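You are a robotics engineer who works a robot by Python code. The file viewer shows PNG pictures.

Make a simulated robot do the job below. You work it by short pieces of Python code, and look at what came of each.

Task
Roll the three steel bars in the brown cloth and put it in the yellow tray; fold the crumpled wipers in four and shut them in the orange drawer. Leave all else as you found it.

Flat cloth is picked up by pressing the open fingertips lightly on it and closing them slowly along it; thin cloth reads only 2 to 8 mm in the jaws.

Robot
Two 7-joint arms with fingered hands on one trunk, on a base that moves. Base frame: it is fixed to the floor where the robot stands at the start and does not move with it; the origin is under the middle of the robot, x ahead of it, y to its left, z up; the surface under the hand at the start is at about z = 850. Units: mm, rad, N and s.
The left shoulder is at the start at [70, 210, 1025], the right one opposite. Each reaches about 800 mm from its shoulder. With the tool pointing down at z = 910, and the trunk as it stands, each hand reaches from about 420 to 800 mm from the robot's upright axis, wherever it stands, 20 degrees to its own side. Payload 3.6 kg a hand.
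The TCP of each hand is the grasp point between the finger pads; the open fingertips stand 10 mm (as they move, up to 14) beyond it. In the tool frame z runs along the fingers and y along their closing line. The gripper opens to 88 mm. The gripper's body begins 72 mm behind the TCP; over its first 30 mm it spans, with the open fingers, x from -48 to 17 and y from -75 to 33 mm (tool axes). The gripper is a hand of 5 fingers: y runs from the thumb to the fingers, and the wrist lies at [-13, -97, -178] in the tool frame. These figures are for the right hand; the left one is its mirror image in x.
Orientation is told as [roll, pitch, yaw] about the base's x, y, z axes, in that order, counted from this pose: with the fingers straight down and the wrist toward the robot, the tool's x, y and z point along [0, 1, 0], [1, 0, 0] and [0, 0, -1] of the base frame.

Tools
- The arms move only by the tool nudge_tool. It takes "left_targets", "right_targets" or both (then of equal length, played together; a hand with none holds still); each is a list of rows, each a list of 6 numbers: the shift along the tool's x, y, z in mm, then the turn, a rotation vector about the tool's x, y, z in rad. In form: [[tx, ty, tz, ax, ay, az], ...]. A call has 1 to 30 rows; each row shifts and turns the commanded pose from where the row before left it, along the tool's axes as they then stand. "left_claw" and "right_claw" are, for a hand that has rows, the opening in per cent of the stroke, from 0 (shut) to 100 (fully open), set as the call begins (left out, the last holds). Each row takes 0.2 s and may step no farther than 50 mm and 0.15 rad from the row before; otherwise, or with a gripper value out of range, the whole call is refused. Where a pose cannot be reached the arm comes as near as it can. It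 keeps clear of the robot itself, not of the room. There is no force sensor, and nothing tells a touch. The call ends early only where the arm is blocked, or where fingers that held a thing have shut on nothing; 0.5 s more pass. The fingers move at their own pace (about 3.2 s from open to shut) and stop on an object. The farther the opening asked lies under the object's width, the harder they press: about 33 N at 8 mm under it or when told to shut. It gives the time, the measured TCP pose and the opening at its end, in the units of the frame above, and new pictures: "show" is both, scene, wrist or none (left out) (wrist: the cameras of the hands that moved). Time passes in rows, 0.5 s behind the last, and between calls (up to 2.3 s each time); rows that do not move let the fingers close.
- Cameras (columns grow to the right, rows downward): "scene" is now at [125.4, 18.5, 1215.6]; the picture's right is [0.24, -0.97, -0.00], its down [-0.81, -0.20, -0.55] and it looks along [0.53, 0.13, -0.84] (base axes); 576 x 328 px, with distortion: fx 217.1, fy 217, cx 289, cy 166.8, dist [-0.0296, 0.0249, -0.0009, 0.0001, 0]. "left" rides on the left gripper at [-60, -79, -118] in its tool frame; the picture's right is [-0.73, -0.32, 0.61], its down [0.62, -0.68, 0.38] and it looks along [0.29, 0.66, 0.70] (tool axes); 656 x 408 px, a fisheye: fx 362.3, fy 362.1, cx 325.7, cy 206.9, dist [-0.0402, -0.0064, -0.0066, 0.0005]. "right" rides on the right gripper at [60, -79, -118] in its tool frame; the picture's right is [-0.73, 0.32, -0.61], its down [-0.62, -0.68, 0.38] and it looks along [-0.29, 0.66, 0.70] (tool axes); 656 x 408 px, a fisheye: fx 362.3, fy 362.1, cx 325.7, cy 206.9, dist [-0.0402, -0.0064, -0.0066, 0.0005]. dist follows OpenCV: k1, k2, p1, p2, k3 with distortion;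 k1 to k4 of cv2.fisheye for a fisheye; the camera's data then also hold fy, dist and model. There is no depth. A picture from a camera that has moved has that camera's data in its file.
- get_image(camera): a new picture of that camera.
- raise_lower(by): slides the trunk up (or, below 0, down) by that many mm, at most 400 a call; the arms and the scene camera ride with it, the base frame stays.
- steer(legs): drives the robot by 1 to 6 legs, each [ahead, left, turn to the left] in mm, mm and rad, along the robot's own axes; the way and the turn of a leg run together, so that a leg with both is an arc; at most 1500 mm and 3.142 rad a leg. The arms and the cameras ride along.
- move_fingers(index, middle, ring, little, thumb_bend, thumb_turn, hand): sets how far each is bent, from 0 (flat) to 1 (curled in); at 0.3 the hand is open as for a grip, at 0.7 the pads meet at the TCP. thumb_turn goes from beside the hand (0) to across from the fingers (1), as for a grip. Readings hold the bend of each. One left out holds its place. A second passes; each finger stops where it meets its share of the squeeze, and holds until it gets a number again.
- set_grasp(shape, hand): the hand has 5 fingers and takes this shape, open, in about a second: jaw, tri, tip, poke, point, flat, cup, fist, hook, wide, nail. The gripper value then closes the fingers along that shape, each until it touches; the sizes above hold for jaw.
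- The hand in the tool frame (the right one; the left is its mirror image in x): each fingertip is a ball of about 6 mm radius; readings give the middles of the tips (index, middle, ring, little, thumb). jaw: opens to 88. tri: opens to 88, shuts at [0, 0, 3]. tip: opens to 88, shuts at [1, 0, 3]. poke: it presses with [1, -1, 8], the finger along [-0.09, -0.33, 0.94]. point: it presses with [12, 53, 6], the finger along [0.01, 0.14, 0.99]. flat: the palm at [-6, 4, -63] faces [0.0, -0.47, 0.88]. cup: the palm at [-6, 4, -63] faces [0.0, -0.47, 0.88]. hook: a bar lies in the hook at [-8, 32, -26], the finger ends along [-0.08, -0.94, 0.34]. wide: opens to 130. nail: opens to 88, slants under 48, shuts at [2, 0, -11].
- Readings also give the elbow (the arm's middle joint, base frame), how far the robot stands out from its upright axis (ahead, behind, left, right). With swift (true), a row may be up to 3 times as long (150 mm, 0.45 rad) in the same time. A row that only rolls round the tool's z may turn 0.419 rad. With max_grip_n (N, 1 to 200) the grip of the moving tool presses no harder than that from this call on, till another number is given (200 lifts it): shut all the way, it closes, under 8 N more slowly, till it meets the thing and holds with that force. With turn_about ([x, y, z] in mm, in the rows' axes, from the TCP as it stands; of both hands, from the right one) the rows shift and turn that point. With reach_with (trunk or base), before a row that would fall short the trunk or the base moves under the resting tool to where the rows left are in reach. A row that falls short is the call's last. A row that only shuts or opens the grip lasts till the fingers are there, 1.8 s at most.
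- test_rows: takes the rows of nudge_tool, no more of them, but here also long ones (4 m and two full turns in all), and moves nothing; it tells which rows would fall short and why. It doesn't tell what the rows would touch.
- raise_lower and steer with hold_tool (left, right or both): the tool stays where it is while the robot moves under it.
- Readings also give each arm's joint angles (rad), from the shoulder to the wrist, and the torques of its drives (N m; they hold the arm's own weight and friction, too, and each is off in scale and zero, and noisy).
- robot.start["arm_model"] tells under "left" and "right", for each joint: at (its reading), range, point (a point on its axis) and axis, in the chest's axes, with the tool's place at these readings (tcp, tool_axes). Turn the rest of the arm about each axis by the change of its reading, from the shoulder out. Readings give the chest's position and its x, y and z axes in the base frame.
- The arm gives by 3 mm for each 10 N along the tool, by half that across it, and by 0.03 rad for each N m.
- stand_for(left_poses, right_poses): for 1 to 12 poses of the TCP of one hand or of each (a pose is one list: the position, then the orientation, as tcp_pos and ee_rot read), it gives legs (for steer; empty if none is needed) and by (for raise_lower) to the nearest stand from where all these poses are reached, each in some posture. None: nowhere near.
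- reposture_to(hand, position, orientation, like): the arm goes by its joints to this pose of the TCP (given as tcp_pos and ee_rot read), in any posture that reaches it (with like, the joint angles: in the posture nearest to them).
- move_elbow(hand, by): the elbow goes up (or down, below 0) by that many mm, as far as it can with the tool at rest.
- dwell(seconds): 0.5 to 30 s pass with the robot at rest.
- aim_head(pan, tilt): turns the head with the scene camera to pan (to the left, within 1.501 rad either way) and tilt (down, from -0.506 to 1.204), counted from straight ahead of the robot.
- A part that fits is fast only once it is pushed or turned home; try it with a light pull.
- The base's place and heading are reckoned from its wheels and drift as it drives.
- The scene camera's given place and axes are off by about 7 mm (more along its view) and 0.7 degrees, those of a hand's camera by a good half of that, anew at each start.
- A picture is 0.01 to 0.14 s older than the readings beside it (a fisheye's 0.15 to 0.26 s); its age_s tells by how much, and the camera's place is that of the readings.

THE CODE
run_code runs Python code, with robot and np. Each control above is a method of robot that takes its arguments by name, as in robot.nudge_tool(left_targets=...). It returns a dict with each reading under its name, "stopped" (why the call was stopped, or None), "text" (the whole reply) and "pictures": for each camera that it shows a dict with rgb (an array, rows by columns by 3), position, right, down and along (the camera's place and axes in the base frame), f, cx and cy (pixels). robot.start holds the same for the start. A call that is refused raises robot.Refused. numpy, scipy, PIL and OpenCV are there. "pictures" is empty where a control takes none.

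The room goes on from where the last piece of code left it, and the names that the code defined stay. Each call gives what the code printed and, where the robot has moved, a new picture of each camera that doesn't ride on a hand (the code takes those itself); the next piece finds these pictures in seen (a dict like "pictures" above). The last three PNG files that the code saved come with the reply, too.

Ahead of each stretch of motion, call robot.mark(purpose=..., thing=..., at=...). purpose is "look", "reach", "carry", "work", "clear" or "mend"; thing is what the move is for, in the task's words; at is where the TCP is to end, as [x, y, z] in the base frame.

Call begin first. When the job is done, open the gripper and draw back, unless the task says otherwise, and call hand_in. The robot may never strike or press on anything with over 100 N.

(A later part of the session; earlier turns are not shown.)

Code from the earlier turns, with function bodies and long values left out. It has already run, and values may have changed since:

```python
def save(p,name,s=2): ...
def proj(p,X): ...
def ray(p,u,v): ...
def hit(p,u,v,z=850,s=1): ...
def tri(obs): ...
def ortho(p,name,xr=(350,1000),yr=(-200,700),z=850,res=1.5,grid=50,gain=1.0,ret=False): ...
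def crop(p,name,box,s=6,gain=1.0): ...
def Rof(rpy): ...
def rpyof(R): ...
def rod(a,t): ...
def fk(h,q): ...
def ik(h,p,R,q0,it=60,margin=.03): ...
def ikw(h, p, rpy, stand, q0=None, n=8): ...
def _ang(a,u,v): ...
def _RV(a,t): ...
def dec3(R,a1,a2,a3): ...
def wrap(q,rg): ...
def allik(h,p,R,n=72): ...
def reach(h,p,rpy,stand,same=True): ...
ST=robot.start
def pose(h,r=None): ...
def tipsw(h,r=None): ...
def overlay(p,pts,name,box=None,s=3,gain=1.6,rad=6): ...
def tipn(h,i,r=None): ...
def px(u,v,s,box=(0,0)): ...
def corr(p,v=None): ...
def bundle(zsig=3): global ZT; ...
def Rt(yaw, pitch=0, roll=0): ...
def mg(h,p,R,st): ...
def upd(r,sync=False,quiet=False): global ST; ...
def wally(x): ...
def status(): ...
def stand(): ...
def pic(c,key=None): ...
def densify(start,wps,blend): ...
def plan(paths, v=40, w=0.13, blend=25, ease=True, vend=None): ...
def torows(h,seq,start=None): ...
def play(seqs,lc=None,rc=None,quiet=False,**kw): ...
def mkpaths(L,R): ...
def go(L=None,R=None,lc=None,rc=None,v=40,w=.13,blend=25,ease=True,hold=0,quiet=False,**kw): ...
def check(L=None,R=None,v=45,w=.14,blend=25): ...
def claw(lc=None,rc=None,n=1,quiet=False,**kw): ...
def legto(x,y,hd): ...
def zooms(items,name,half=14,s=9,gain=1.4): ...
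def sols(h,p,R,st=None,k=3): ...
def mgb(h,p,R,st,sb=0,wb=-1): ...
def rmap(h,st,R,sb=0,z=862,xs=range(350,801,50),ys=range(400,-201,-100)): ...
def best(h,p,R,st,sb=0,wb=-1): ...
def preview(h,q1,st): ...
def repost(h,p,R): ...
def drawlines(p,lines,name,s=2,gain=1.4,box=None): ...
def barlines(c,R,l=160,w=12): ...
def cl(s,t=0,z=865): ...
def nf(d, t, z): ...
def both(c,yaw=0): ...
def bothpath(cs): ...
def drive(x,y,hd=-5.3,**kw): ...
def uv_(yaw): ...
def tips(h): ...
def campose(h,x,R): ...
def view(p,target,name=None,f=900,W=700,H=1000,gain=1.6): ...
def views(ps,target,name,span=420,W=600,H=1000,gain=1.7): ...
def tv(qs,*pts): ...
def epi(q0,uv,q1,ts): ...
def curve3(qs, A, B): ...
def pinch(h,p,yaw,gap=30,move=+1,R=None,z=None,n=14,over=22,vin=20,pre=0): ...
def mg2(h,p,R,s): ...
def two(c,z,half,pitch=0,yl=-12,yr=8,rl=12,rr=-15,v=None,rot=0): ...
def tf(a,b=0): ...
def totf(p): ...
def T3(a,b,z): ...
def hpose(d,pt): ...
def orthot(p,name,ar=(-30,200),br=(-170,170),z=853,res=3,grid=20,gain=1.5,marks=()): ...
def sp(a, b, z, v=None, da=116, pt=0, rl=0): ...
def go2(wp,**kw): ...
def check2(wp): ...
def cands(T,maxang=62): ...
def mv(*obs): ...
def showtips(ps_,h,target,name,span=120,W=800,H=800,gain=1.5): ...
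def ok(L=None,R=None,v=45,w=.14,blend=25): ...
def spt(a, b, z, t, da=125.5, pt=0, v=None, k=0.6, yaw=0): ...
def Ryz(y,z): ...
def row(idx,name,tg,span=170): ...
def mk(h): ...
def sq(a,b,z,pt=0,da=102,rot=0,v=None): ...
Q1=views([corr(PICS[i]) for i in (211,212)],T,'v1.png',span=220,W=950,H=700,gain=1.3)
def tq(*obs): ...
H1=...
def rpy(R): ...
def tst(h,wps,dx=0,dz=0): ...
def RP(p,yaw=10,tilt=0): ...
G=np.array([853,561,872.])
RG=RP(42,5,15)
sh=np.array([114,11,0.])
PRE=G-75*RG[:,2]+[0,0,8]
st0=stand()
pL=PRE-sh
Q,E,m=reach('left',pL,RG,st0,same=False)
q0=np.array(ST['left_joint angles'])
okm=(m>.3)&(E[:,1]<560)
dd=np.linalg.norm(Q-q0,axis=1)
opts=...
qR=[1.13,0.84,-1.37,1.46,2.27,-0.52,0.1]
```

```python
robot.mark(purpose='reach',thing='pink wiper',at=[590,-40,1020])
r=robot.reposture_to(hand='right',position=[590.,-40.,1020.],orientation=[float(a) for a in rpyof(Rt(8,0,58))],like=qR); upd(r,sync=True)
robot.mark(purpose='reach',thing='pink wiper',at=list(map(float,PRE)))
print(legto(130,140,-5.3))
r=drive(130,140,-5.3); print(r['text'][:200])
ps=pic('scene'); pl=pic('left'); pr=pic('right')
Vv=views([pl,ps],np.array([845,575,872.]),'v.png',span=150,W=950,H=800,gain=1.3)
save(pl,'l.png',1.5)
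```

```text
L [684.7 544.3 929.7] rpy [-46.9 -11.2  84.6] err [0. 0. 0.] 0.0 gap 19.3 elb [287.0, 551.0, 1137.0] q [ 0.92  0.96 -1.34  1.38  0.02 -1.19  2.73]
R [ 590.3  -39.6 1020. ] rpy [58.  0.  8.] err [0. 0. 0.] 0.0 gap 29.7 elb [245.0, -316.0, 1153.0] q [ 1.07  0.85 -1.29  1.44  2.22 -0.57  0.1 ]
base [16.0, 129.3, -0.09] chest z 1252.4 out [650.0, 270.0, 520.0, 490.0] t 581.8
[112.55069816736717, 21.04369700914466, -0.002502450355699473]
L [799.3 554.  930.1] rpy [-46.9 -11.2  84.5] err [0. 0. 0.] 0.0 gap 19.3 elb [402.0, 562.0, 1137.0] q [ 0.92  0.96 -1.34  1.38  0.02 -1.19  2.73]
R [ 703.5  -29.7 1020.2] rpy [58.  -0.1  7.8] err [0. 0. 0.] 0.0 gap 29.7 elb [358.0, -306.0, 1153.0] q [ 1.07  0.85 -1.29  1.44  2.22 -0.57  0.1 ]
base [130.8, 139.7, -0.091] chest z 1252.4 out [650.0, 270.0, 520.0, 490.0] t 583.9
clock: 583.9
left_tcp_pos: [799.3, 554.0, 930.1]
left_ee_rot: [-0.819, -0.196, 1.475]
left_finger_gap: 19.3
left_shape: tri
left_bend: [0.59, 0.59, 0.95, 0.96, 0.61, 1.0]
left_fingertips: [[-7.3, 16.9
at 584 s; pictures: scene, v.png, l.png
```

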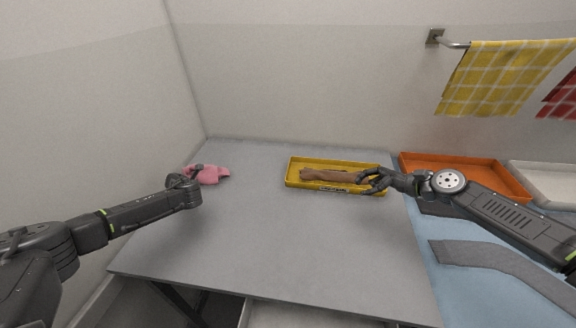

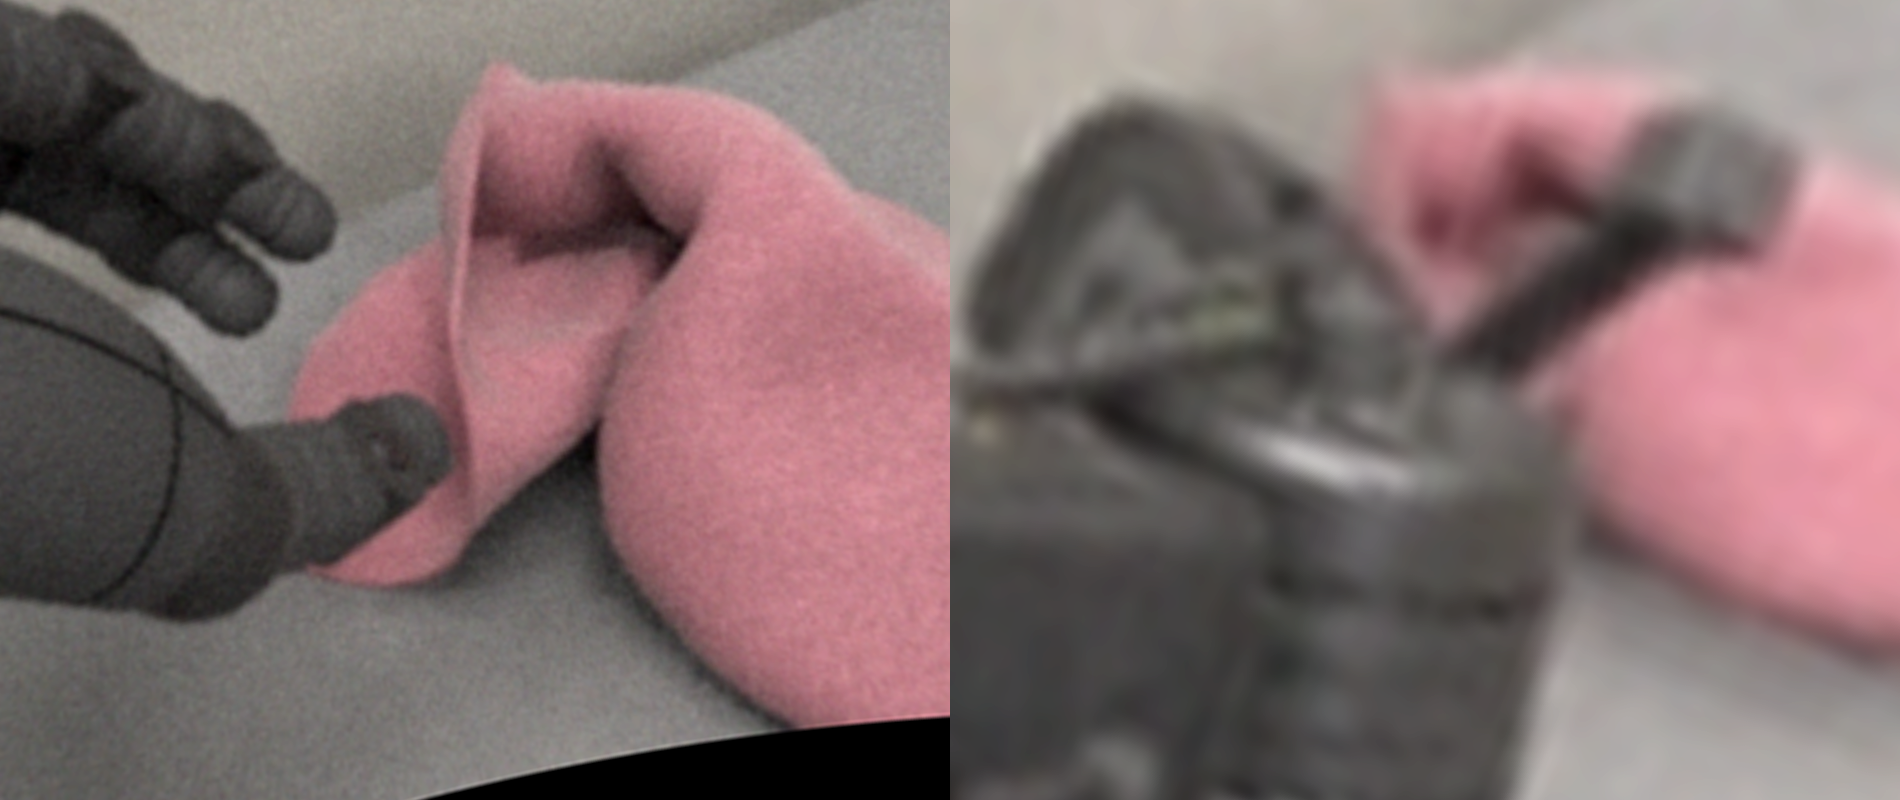

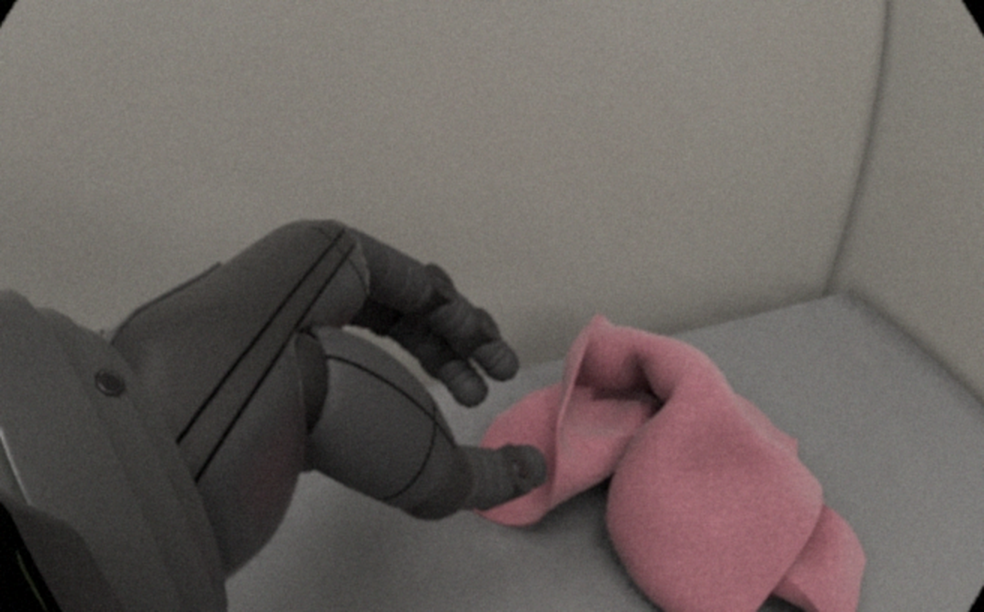

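```python
QQ=[Vv[0],Q1[1]]
B=[(1178,543),(1230,533),(1280,518),(1312,485),(1322,440),(1318,400),(1295,362),(1260,325),(1220,280),(1175,240)]
H=curve3(QQ,[(320,574),(385,586),(440,572),(468,530),(473,480),(466,420),(456,350),(462,250),(480,130)],B); print(H.round(1))
print(tv(QQ,(497,65),(1175,238)))
print(proj(Vv[0],H1[:,:3]).round(0))
print('corner on table',hit(Vv[0],310,570,853))
print('lobe bottom',[hit(Vv[0],u,v,858).round(0) for u,v in [(600,470),(625,580),(690,660)]])
print('outer wall bottom',[hit(Vv[0],u,v,860).round(0) for u,v in [(480,520),(540,468),(598,420)]])
```

```text
[[8.060e+02 5.727e+02 8.539e+02 0.000e+00]
 [8.130e+02 5.621e+02 8.553e+02 0.000e+00]
 [8.198e+02 5.547e+02 8.622e+02 3.000e-01]
 [8.264e+02 5.547e+02 8.683e+02 0.000e+00]
 [8.578e+02 5.910e+02 8.230e+02 0.000e+00]
 [8.305e+02 5.598e+02 8.897e+02 1.000e-01]
 [8.354e+02 5.683e+02 8.963e+02 1.000e-01]
 [8.482e+02 5.823e+02 9.020e+02 1.000e-01]
 [8.692e+02 6.024e+02 9.067e+02 1.000e-01]]
(array([884.1, 614.6, 907.9]), [0.8, 0.8])
[[281. 594.]
 [402. 575.]
 [476. 544.]
 [509. 495.]
 [514. 445.]
 [507. 374.]
 [508. 282.]
 [516. 170.]
 [527.  66.]]
corner on table [805.3989971  575.15468327 853.        ]
lobe bottom [array([860., 555., 858.]), array([846., 534., 858.]), array([843., 515., 858.])]
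outer wall bottom [array([834., 560., 860.]), array([850., 562., 860.]), array([867., 564., 860.])]
at 584 s; pictures: none, as the robot has not moved
```

```python
Vv=views([pl,pr],np.array([845,575,872.]),'v.png',span=150,W=950,H=800,gain=1.4)
print(pl['position'],pr['position'])
```

```text
[ 743.88399417  453.77607687 1042.46756664] [ 634.4518457  -103.80875856 1127.43115741]
at 584 s; pictures: v.png
```

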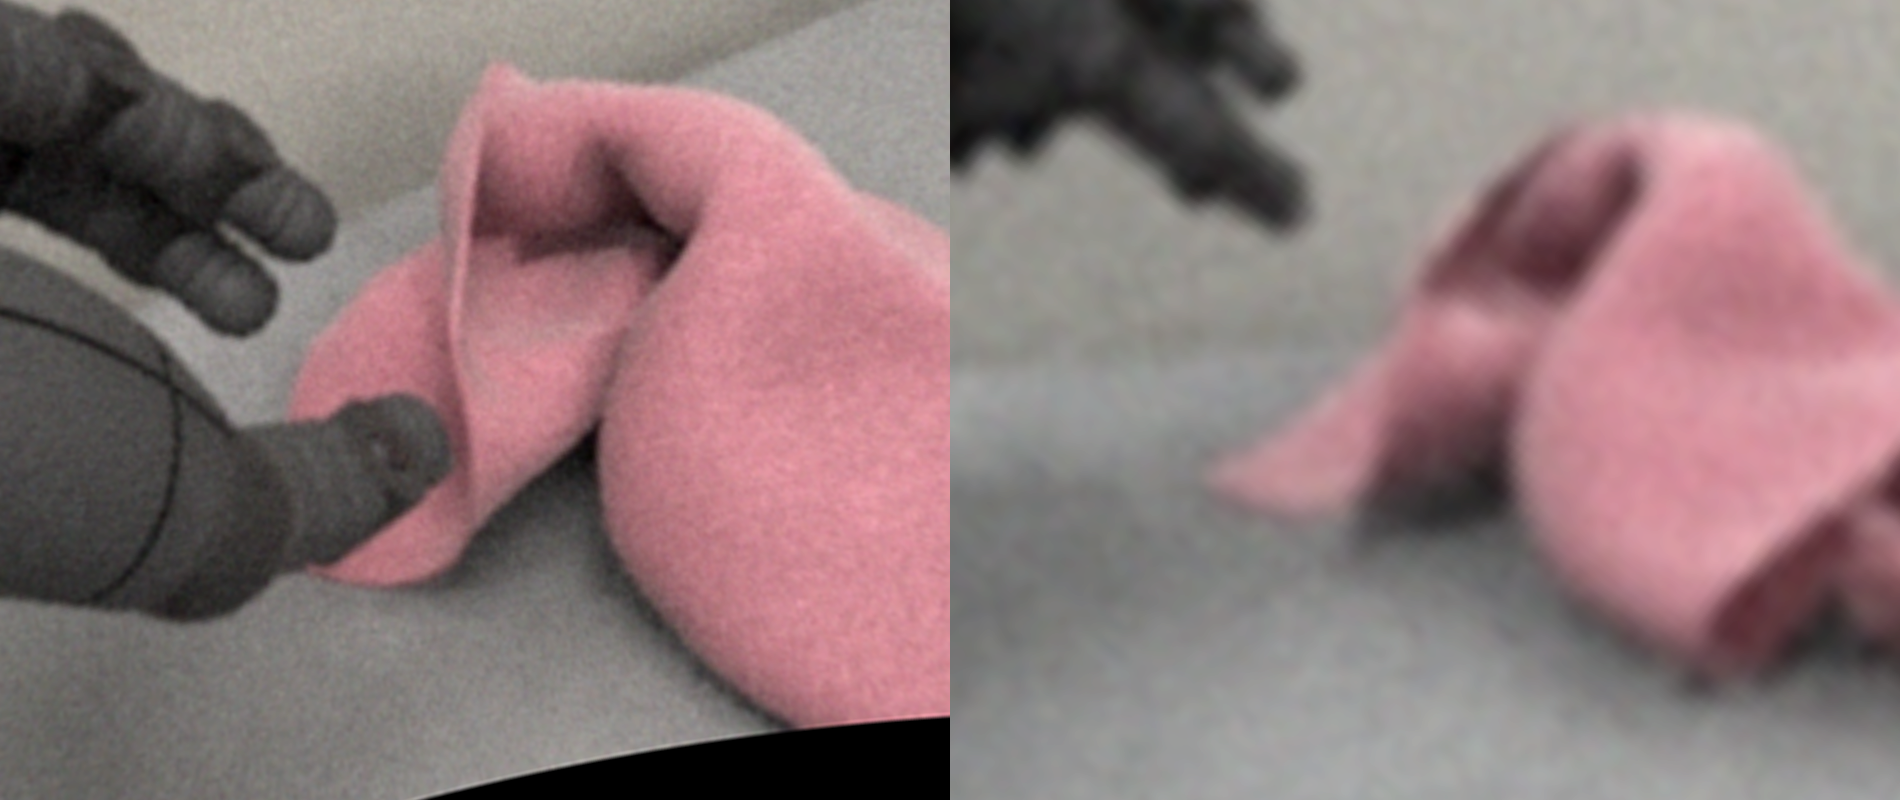

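```python
B=[(1208,483),(1260,508),(1330,518),(1365,490),(1385,440),(1392,380),(1402,320),(1420,275),(1470,205),(1550,128)]
H=curve3(Vv,[(320,574),(385,586),(440,572),(468,530),(473,480),(466,420),(456,350),(462,250),(480,130)],B); print(H.round(1))
print('corner',hit(Vv[1],1208-950,483,853))
for t,(u,v) in zip(('thumb',),((1280-950,205),)): print(proj(Vv[1],tipsw('left')[[0,1,4]]).round(0)+[950,0])
for d in (0,10,20):
    X=np.array([826+d,557+d*.2,872.]); print(X,proj(Vv[0],X[None]).round(0),proj(Vv[1],X[None]).round(0)+[950,0])
```

```text
[[8.035e+02 5.679e+02 8.615e+02 0.000e+00]
 [8.115e+02 5.597e+02 8.594e+02 0.000e+00]
 [8.214e+02 5.566e+02 8.581e+02 1.000e-01]
 [8.286e+02 5.573e+02 8.637e+02 0.000e+00]
 [8.331e+02 5.613e+02 8.706e+02 0.000e+00]
 [8.361e+02 5.669e+02 8.797e+02 0.000e+00]
 [8.404e+02 5.747e+02 8.884e+02 0.000e+00]
 [8.513e+02 5.862e+02 8.978e+02 1.000e-01]
 [8.695e+02 6.030e+02 9.063e+02 1.000e-01]]
corner [807.32270946 593.08460871 853.        ]
[[1239.   92.]
 [1186.  147.]
 [1239.  212.]]
[826. 557. 872.] [[457. 510.]] [[1355.  442.]]
[836. 559. 872.] [[494. 475.]] [[1404.  433.]]
[846. 561. 872.] [[529. 441.]] [[1453.  424.]]
at 584 s; pictures: none, as the robot has not moved
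```

```python
B2=[(u-39,v+12) for u,v in B]
H=curve3(Vv,[(320,574),(385,586),(440,572),(468,530),(473,480),(466,420),(456,350),(462,250),(480,130)],B2); print(H.round(1))
print(proj(Vv[0],tipsw('left')[[0,1,4]]).round(0))
W=curve3(Vv,[(500,500),(540,468),(590,425)],[(1370-39,495+12),(1440-39,490+12),(1510-39,450+12)]); print(W.round(0))
W=curve3(Vv,[(500,375),(540,345),(590,325)],[(1400-39,340+12),(1460-39,330+12),(1540-39,330+12)]); print(W.round(0))
W=curve3(Vv,[(598,470),(610,380),(640,305),(690,240)],[(1530-39,520+12),(1510-39,440+12),(1535-39,340+12),(1590-39,260+12),(1640-39,190+12)]); print(W.round(0))
```

```text
[[8.063e+02 5.734e+02 8.528e+02 1.000e-01]
 [8.134e+02 5.626e+02 8.545e+02 0.000e+00]
 [8.198e+02 5.544e+02 8.621e+02 0.000e+00]
 [8.227e+02 5.501e+02 8.761e+02 0.000e+00]
 [8.245e+02 5.510e+02 8.871e+02 0.000e+00]
 [8.281e+02 5.570e+02 8.939e+02 0.000e+00]
 [8.343e+02 5.672e+02 8.978e+02 1.000e-01]
 [8.465e+02 5.803e+02 9.043e+02 0.000e+00]
 [8.655e+02 5.981e+02 9.108e+02 0.000e+00]]
[[293. 227.]
 [235. 302.]
 [392. 459.]]
[[840. 561. 859.   0.]
 [848. 560. 864.   0.]
 [853. 558. 868.   6.]]
[[844. 567. 886.   0.]
 [855. 569. 884.   0.]
 [859. 563. 888.   3.]]
[[846. 543. 880.   0.]
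 [853. 549. 893.   0.]
 [862. 552. 903.   0.]
 [869. 550. 914.   0.]]
at 584 s; pictures: none, as the robot has not moved
```

```python
RG=RP(37,6,10); G=np.array([840.5,561.5,875.]); P1=G-24*RG[:,2]
ok(L=[(P1,RG),(G,RG)])
robot.mark(purpose='reach',thing='pink wiper',at=list(map(float,G)))
pl0=pl
go(L=[(P1,RG)],v=18,max_grip_n=6)
pl=pic('left'); pr=pic('right')
Vz=showtips([pl,pl0,pr],'left',G,'v.png',span=100,W=640,H=700,gain=1.4)
```

```text
L [821.8 560.  889. ] rpy [-52.4  -7.8  89.7] err [ 0.4  0.5 -0.4] 0.3 gap 19.3 elb [415.0, 524.0, 1099.0] q [ 0.82  0.79 -1.21  1.09 -0.11 -1.08  2.86]
R [ 704.1  -29.7 1019.8] rpy [58.   0.   7.8] err [ 0.6  0.  -0.4] 0.1 gap 29.7 elb [358.0, -306.0, 1153.0] q [ 1.07  0.85 -1.29  1.44  2.22 -0.57  0.1 ]
base [130.8, 139.7, -0.091] chest z 1252.3 out [670.0, 270.0, 530.0, 490.0] t 586.0
at 586 s; pictures: scene, v.png
```

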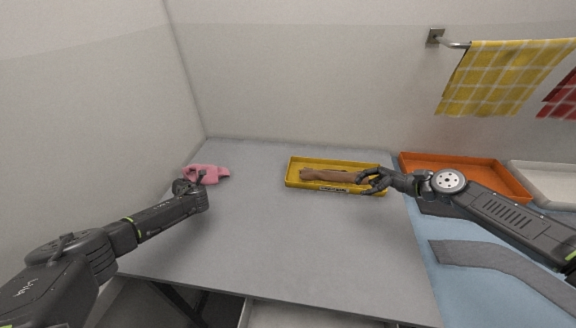

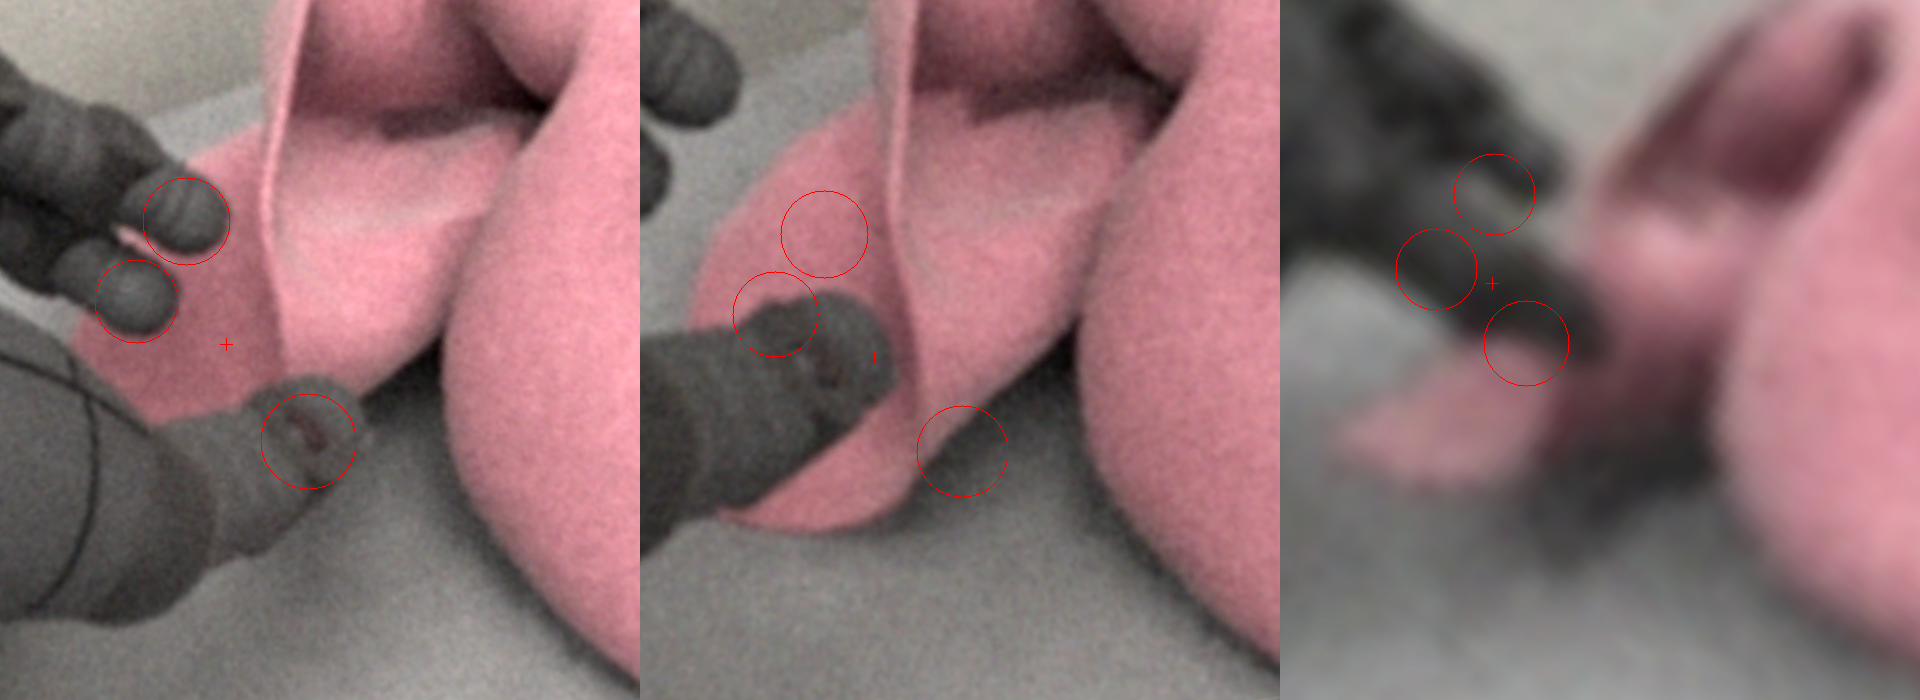

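```python
G2=G+np.array([3,0,-1.])
robot.mark(purpose='reach',thing='pink wiper',at=list(map(float,G2)))
go(L=[(G2,RG)],v=10,max_grip_n=6)
pl=pic('left'); pr=pic('right')
Vz=showtips([pl,pr],'left',G,'v.png',span=100,W=800,H=700,gain=1.4)
```

```text
L [844.5 562.8 874.5] rpy [-52.4  -7.8  89.7] err [1.  1.3 0.5] 0.3 gap 19.3 elb [431.0, 492.0, 1088.0] q [ 0.83  0.66 -1.14  0.86 -0.18 -0.95  2.83]
R [ 704.2  -29.8 1019.7] rpy [58.   0.   7.8] err [ 0.7 -0.1 -0.5] 0.1 gap 29.7 elb [358.0, -305.0, 1154.0] q [ 1.07  0.85 -1.29  1.44  2.22 -0.57  0.1 ]
base [130.8, 139.7, -0.091] chest z 1252.8 out [690.0, 270.0, 530.0, 490.0] t 587.2
at 587 s; pictures: scene, v.png
```

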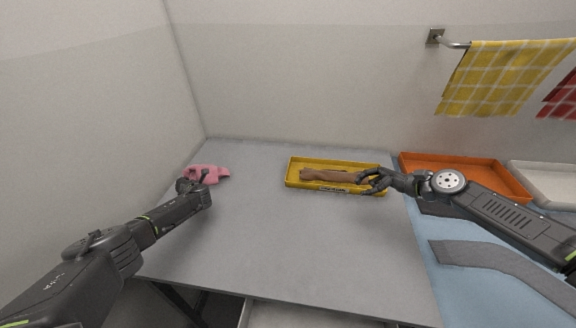

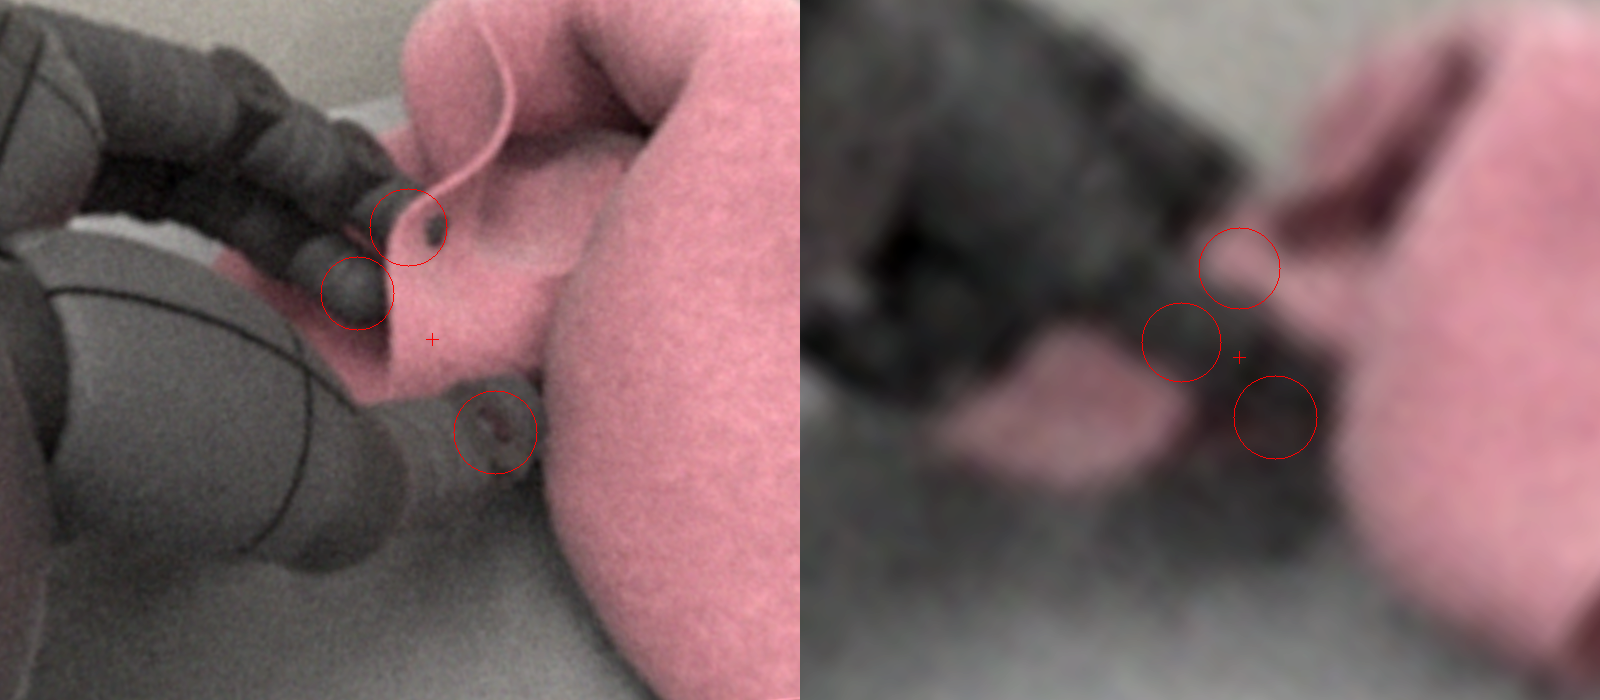

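```python
robot.mark(purpose='work',thing='pink wiper',at=list(map(float,G2)))
claw(lc=0,n=3,max_grip_n=6,quiet=True); print(tips('left'))
pl=pic('left')
Vz=showtips([pl],'left',G,'v.png',span=100,W=800,H=700,gain=1.4)
```

```text
[[-7.4, 1.5, 3.4], [6.2, 2.0, 5.1], [0.6, -7.6, 3.9]]
at 590 s; pictures: scene, v.png
```

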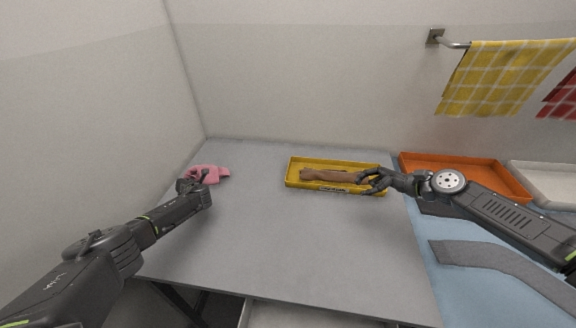

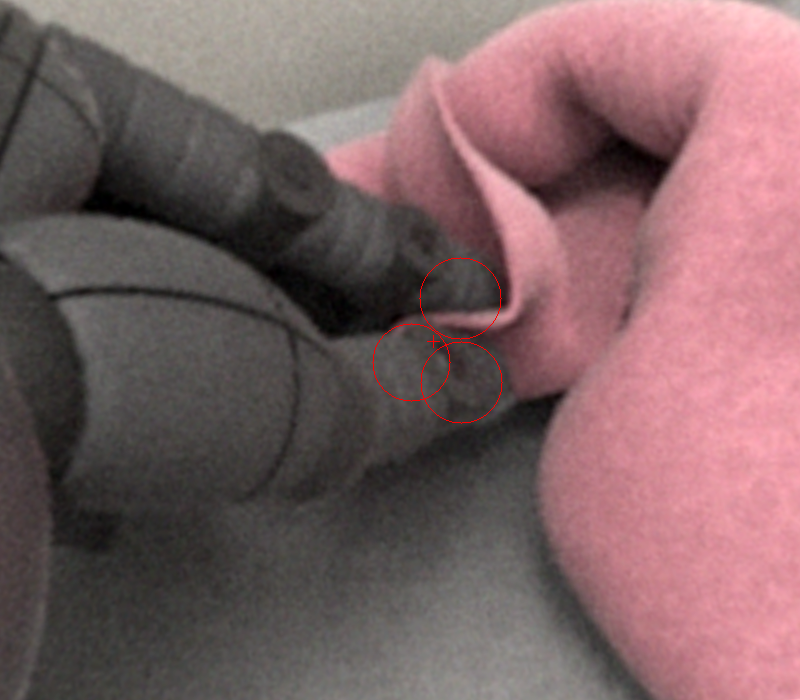

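```python
L1=[(np.array([832,552,925.]),RP(42,0,12),16),(np.array([800,500,1050.]),Rt(60,8,-35),26),(np.array([760,370,1200.]),Rt(25,0,-12),32),(np.array([724,165,1245.]),Rt(0,0,0),32)]
ok(L=[w[:2] for w in L1])
robot.mark(purpose='carry',thing='pink wiper',at=[724,165,1245])
go(L=L1[:1],max_grip_n=6,quiet=True); print(tips('left'))
pl=pic('left'); save(pl,'l.png',1.5)
t=np.array(tips('left')); 
if min(np.linalg.norm(t[0]-t[2]),np.linalg.norm(t[1]-t[2]))>10:
    go(L=L1[1:],max_grip_n=6); print(tips('left'))
    ps=pic('scene'); pl=pic('left'); pr=pic('right')
    qs=views([ps,pr,pl],np.array([724,165,1050.]),'v.png',span=480,W=600,H=1000,gain=1.4)
```

```text
[[-7.4, 1.5, 3.4], [6.2, 2.0, 5.1], [0.6, -7.6, 3.9]]
L [ 725.   165.5 1245.1] rpy [ 0.1  0.  -0.1] err [1.  0.5 0.1] 0.2 gap 0.0 elb [460.0, 422.0, 1426.0] q [ 2.25  0.42 -1.99  1.54  1.59 -1.22  1.18]
R [ 704.   -30.6 1019.7] rpy [58.   0.   7.8] err [ 0.5 -0.9 -0.5] 0.1 gap 29.7 elb [358.0, -306.0, 1154.0] q [ 1.08  0.85 -1.29  1.45  2.22 -0.56  0.1 ]
base [130.8, 139.7, -0.091] chest z 1251.9 out [650.0, 270.0, 380.0, 500.0] t 596.5
[[-7.4, 1.5, 3.4], [6.2, 2.0, 5.1], [0.6, -7.6, 3.9]]
at 597 s; pictures: scene, l.png, v.png
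```

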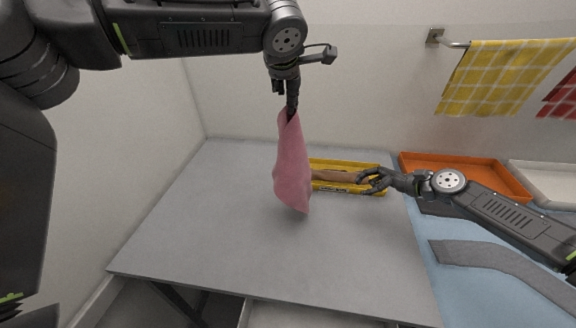

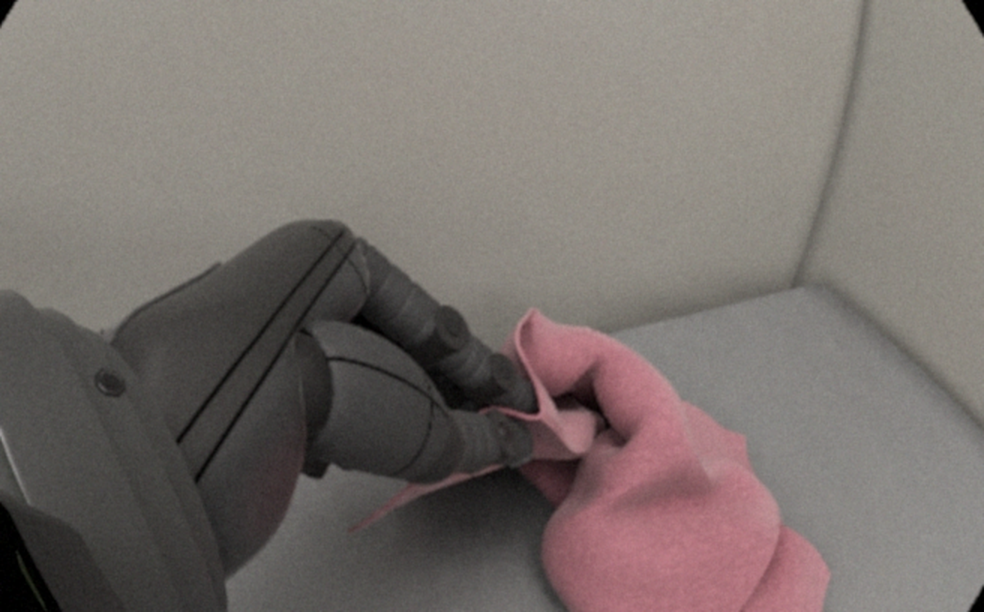

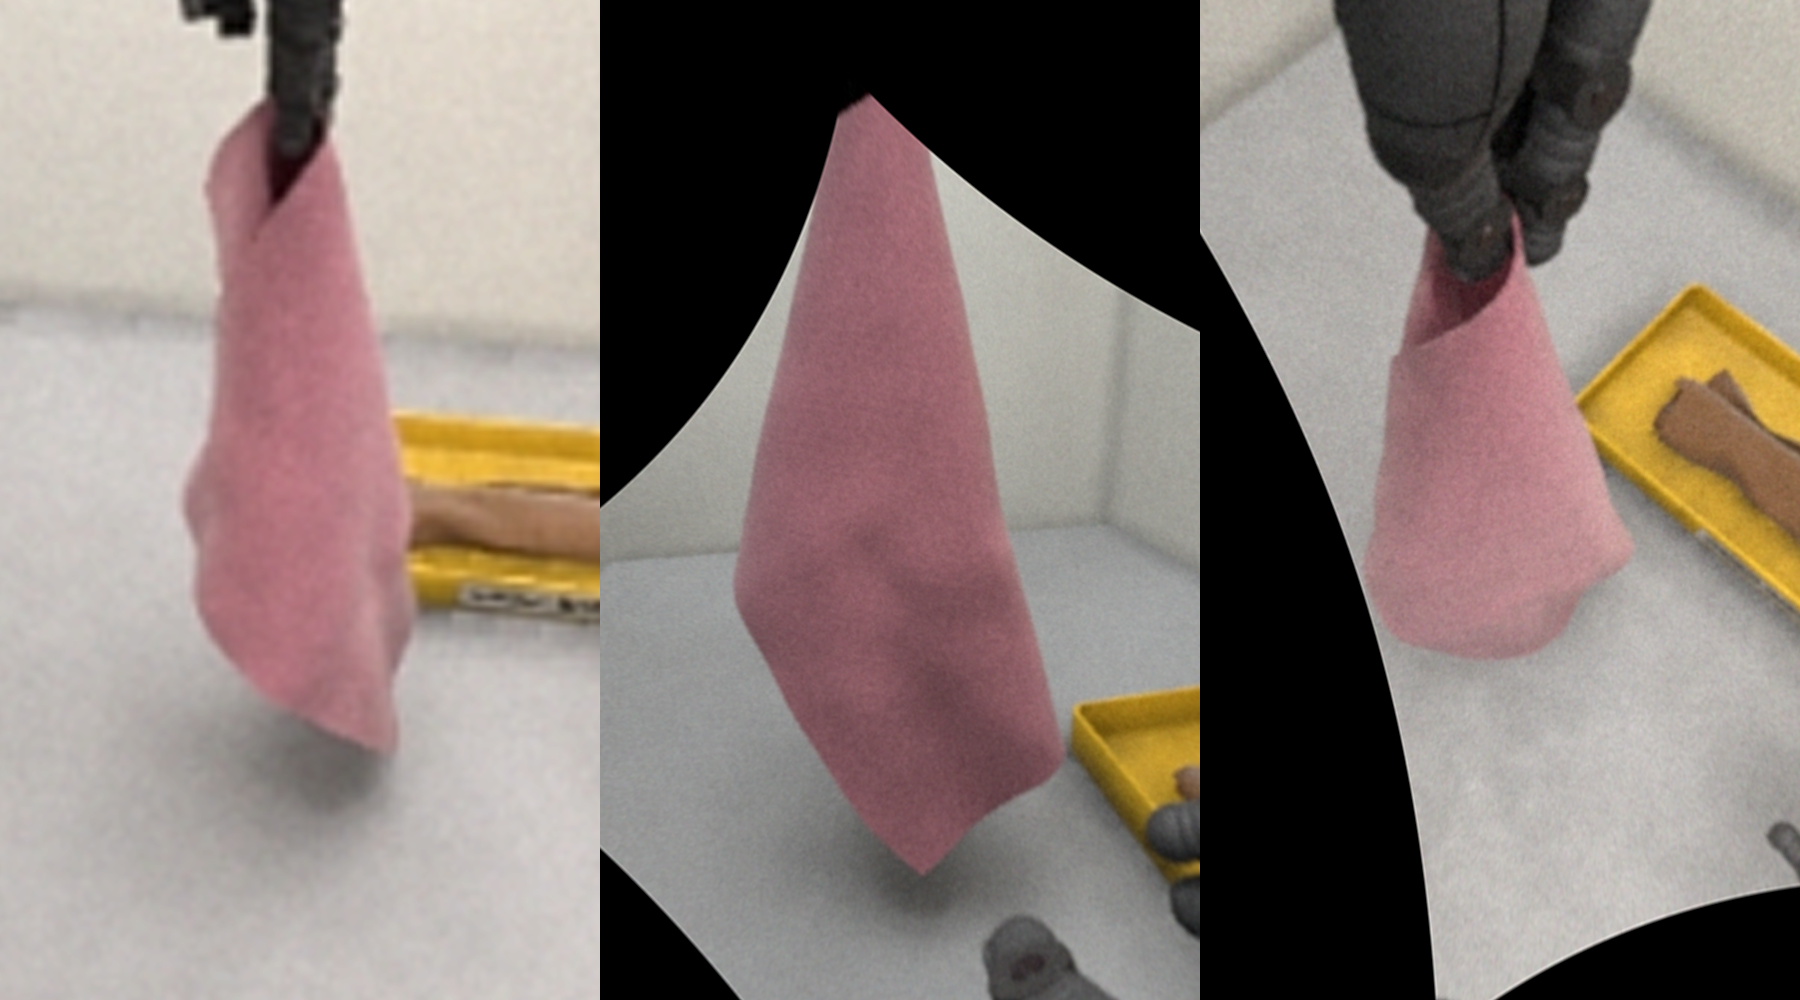

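```python
robot.mark(purpose='carry',thing='pink wiper',at=[610,160,1245])
r=drive(16,129,-5.3)
Lw=[(np.array([605,160,1245.]),Rt(-100,10,10))]
ok(L=Lw)
go(L=Lw,v=30,w=.14,max_grip_n=6)
r=robot.dwell(seconds=1.0); upd(r,quiet=True)
ps=pic('scene'); pl=pic('left'); pr=pic('right')
qs=views([ps,pr,pl],np.array([605,160,1060.]),'v.png',span=460,W=600,H=1000,gain=1.4)
print(tips('left'))
```

```text
L [ 613.4  152.4 1244. ] rpy [ 0.1  0.1 -0.2] err [0. 0. 0.] 0.0 gap 0.0 elb [348.0, 409.0, 1425.0] q [ 2.25  0.42 -1.99  1.54  1.59 -1.22  1.18]
R [ 592.   -43.9 1018.9] rpy [58.   0.   7.8] err [0. 0. 0.] 0.0 gap 29.7 elb [244.0, -318.0, 1154.0] q [ 1.08  0.85 -1.29  1.44  2.22 -0.56  0.1 ]
base [17.3, 125.3, -0.092] chest z 1251.9 out [650.0, 270.0, 390.0, 490.0] t 599.3
L [ 603.1  160.2 1246. ] rpy [  10.2  -10.1 -100.1] err [-1.9  0.2  1. ] 0.2 gap 0.0 elb [379.0, 457.0, 1316.0] q [ 1.8   0.61 -1.44  1.24  2.26 -1.27 -1.04]
R [ 590.7  -43.6 1019.8] rpy [58.   0.   7.8] err [-1.3  0.3  0.9] 0.0 gap 29.7 elb [244.0, -319.0, 1154.0] q [ 1.08  0.85 -1.29  1.45  2.22 -0.56  0.1 ]
base [17.4, 125.3, -0.092] chest z 1252.1 out [650.0, 270.0, 430.0, 500.0] t 603.0
[[-7.4, 1.5, 3.4], [6.2, 2.0, 5.1], [0.6, -7.6, 3.9]]
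at 605 s; pictures: scene, v.png
```

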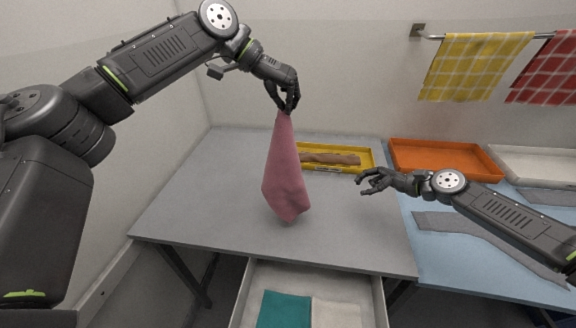

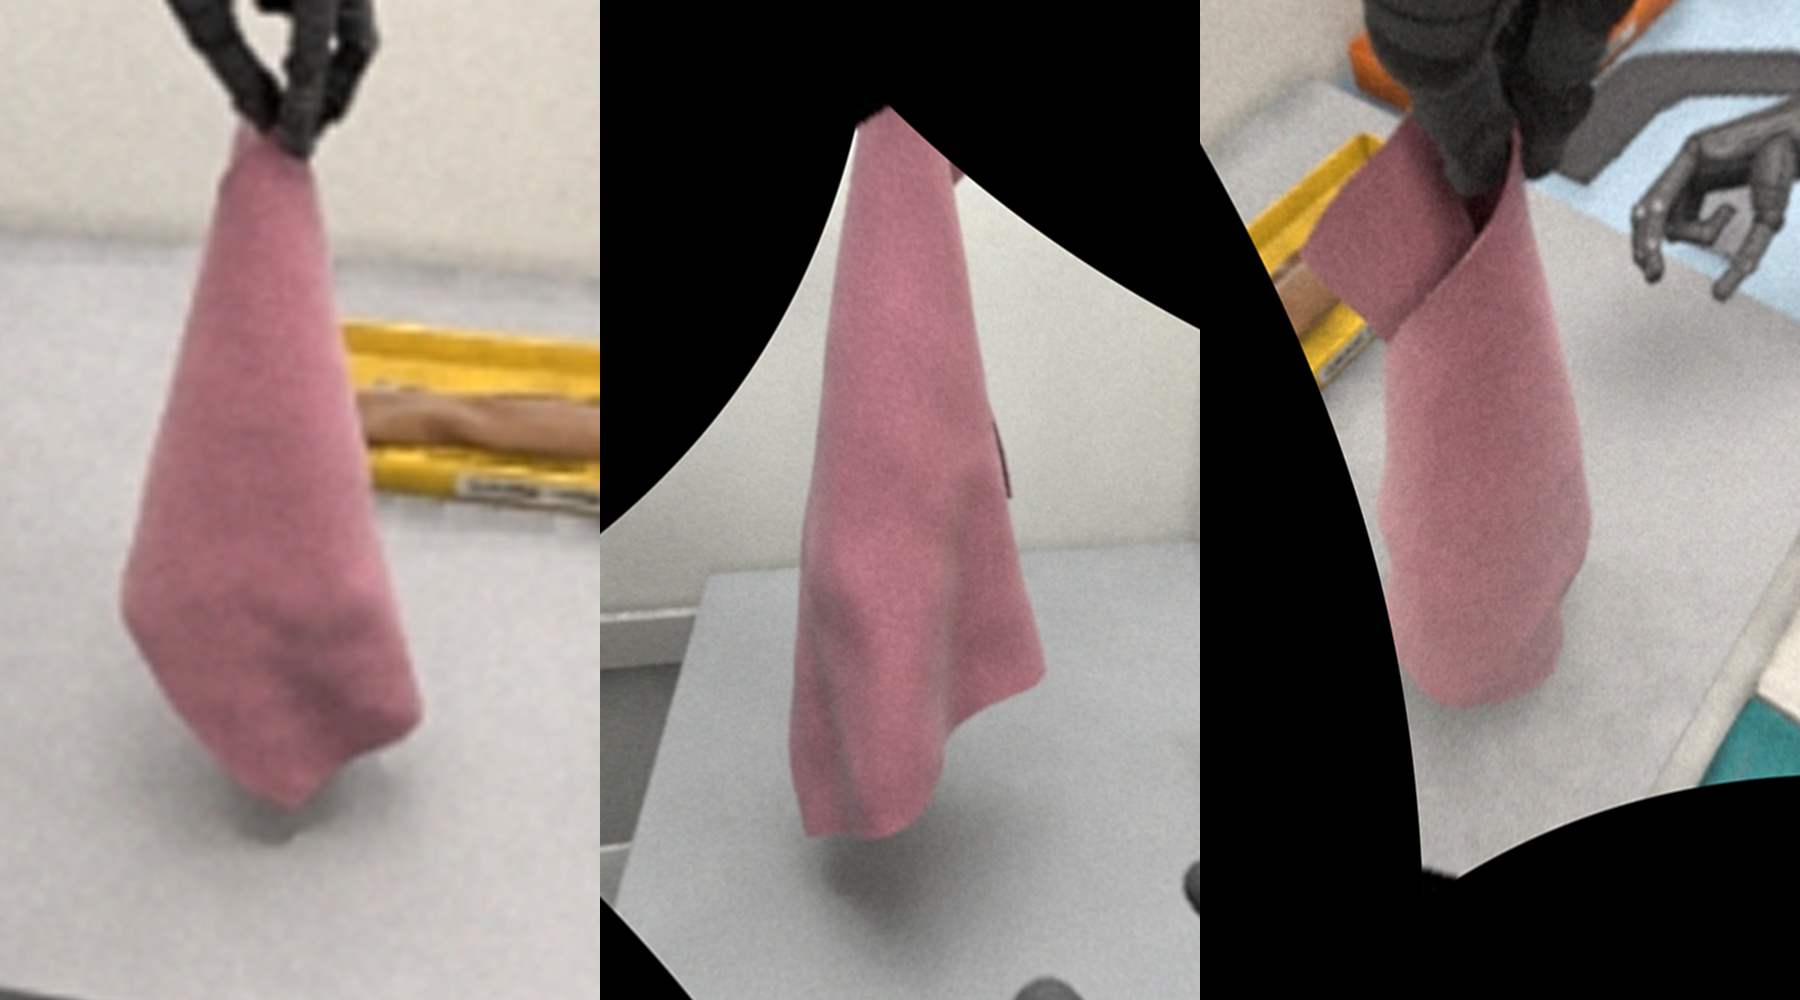

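```python
pp=pose('left')[0]
for nm,pts in [('lowest',[(295,810),(808,835)]),('A',[(965,178),(1303,255)]),('right lobe',[(422,715),(945,745)]),('right lobe b',[(422,715),(1045,672)])]:
    r=tv(qs,*pts); print(nm,r,round(np.linalg.norm(r[0]-pp)))
for nm,(u,v) in [('B',(1010,497)),('far lobe',(1045,672))]:
    d=ray(qs[1],u-600,v); o=qs[1]['position']
    for t in range(220,420,25):
        X=o+t*d; print(nm,t,X.round(0),round(np.linalg.norm(X-pp)), proj(qs[0],X[None])[0].round(0), proj(qs[2],X[None])[0].round(0)+[1200,0])
Vv=views([pr],np.array([660,150,1030.]),'v.png',span=220,W=900,H=1000,gain=1.6)
```

```text
lowest (array([555.9, 159.6, 890.8]), [1.7, 1.7]) 358
A (array([ 646.9,  187.3, 1207.8]), [3.0, 3.0]) 64
right lobe (array([591.8,  99.7, 957.4]), [19.6, 19.6]) 295
right lobe b (array([609.8,  93.6, 974.8]), [44.4, 44.4]) 279
B 220 [ 618.   74. 1079.] 188 [490. 459.] [1567.  333.]
B 245 [ 629.   96. 1074.] 186 [441. 451.] [1525.  362.]
B 270 [ 640.  118. 1068.] 186 [394. 443.] [1482.  392.]
B 295 [ 651.  140. 1063.] 190 [348. 435.] [1440.  421.]
B 320 [ 662.  162. 1057.] 197 [305. 428.] [1397.  451.]
B 345 [ 672.  183. 1052.] 207 [263. 421.] [1354.  481.]
B 370 [ 683.  205. 1046.] 220 [223. 414.] [1311.  511.]
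B 395 [ 694.  227. 1041.] 234 [184. 407.] [1268.  541.]
far lobe 220 [ 621.   51. 1026.] 246 [528. 541.] [1573.  363.]
far lobe 245 [ 632.   70. 1015.] 250 [485. 540.] [1538.  390.]
far lobe 270 [ 643.   89. 1003.] 256 [444. 539.] [1505.  416.]
far lobe 295 [655. 108. 992.] 264 [406. 539.] [1472.  442.]
far lobe 320 [666. 128. 981.] 275 [369. 538.] [1440.  467.]
far lobe 345 [677. 147. 969.] 287 [334. 537.] [1409.  492.]
far lobe 370 [689. 166. 958.] 301 [300. 536.] [1379.  515.]
far lobe 395 [700. 185. 946.] 316 [268. 536.] [1350.  538.]
at 605 s; pictures: v.png
```

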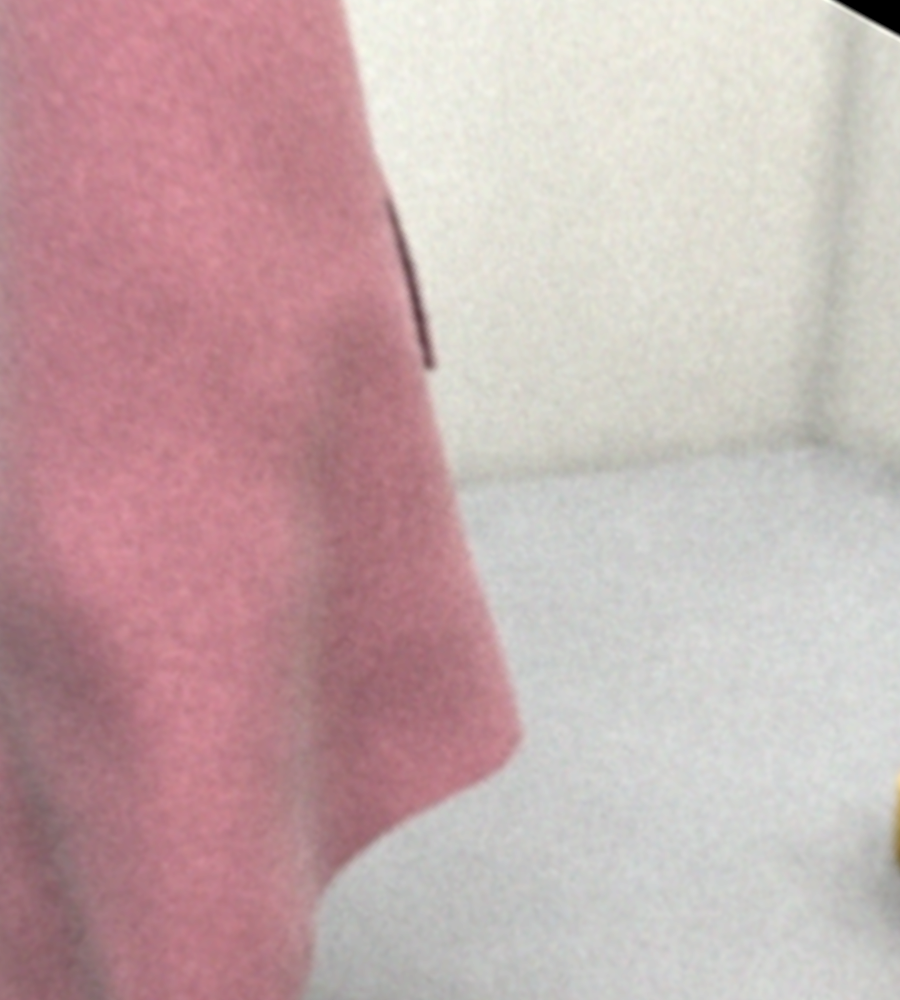

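```python
Cc=np.array([556,160,891.])
Vv=views([ps,pr],Cc+[0,-10,20],'v.png',span=170,W=900,H=800,gain=1.5)
for z in (1245,1275,1295):
    print(z,[(pt,rl,mg2('left',np.array([605,170,z]),Rt(-100,pt,rl),stand())) for pt,rl in [(10,10),(10,22),(20,25),(25,15)]])
for z in (905,930):
    print(z,[(yw,rl,mg2('right',np.array([556,160,z]),Rt(yw,0,rl),stand())) for yw,rl in [(-30,80),(0,80),(20,80),(-30,90),(-50,90)]])
```

```text
1245 [(10, 10, (0.24, 0.31)), (10, 22, (0.45, 0.52)), (20, 25, (0.52, 0.63)), (25, 15, (0.35, 0.46))]
1275 [(10, 10, (0.18, 0.24)), (10, 22, (0.4, 0.47)), (20, 25, (0.48, 0.58)), (25, 15, (0.32, 0.41))]
1295 [(10, 10, (0.14, 0.2)), (10, 22, (0.37, 0.45)), (20, 25, (0.45, 0.55)), (25, 15, (0.29, 0.38))]
905 [(-30, 80, (0.49, 0.7)), (0, 80, (0.8, 0.8)), (20, 80, (0.55, 0.65)), (-30, 90, (0.47, 0.7)), (-50, 90, (0.21, 0.48))]
930 [(-30, 80, (0.53, 0.57)), (0, 80, (0.84, 0.84)), (20, 80, (0.61, 0.7)), (-30, 90, (0.44, 0.72)), (-50, 90, (0.15, 0.49))]
at 605 s; pictures: v.png
```

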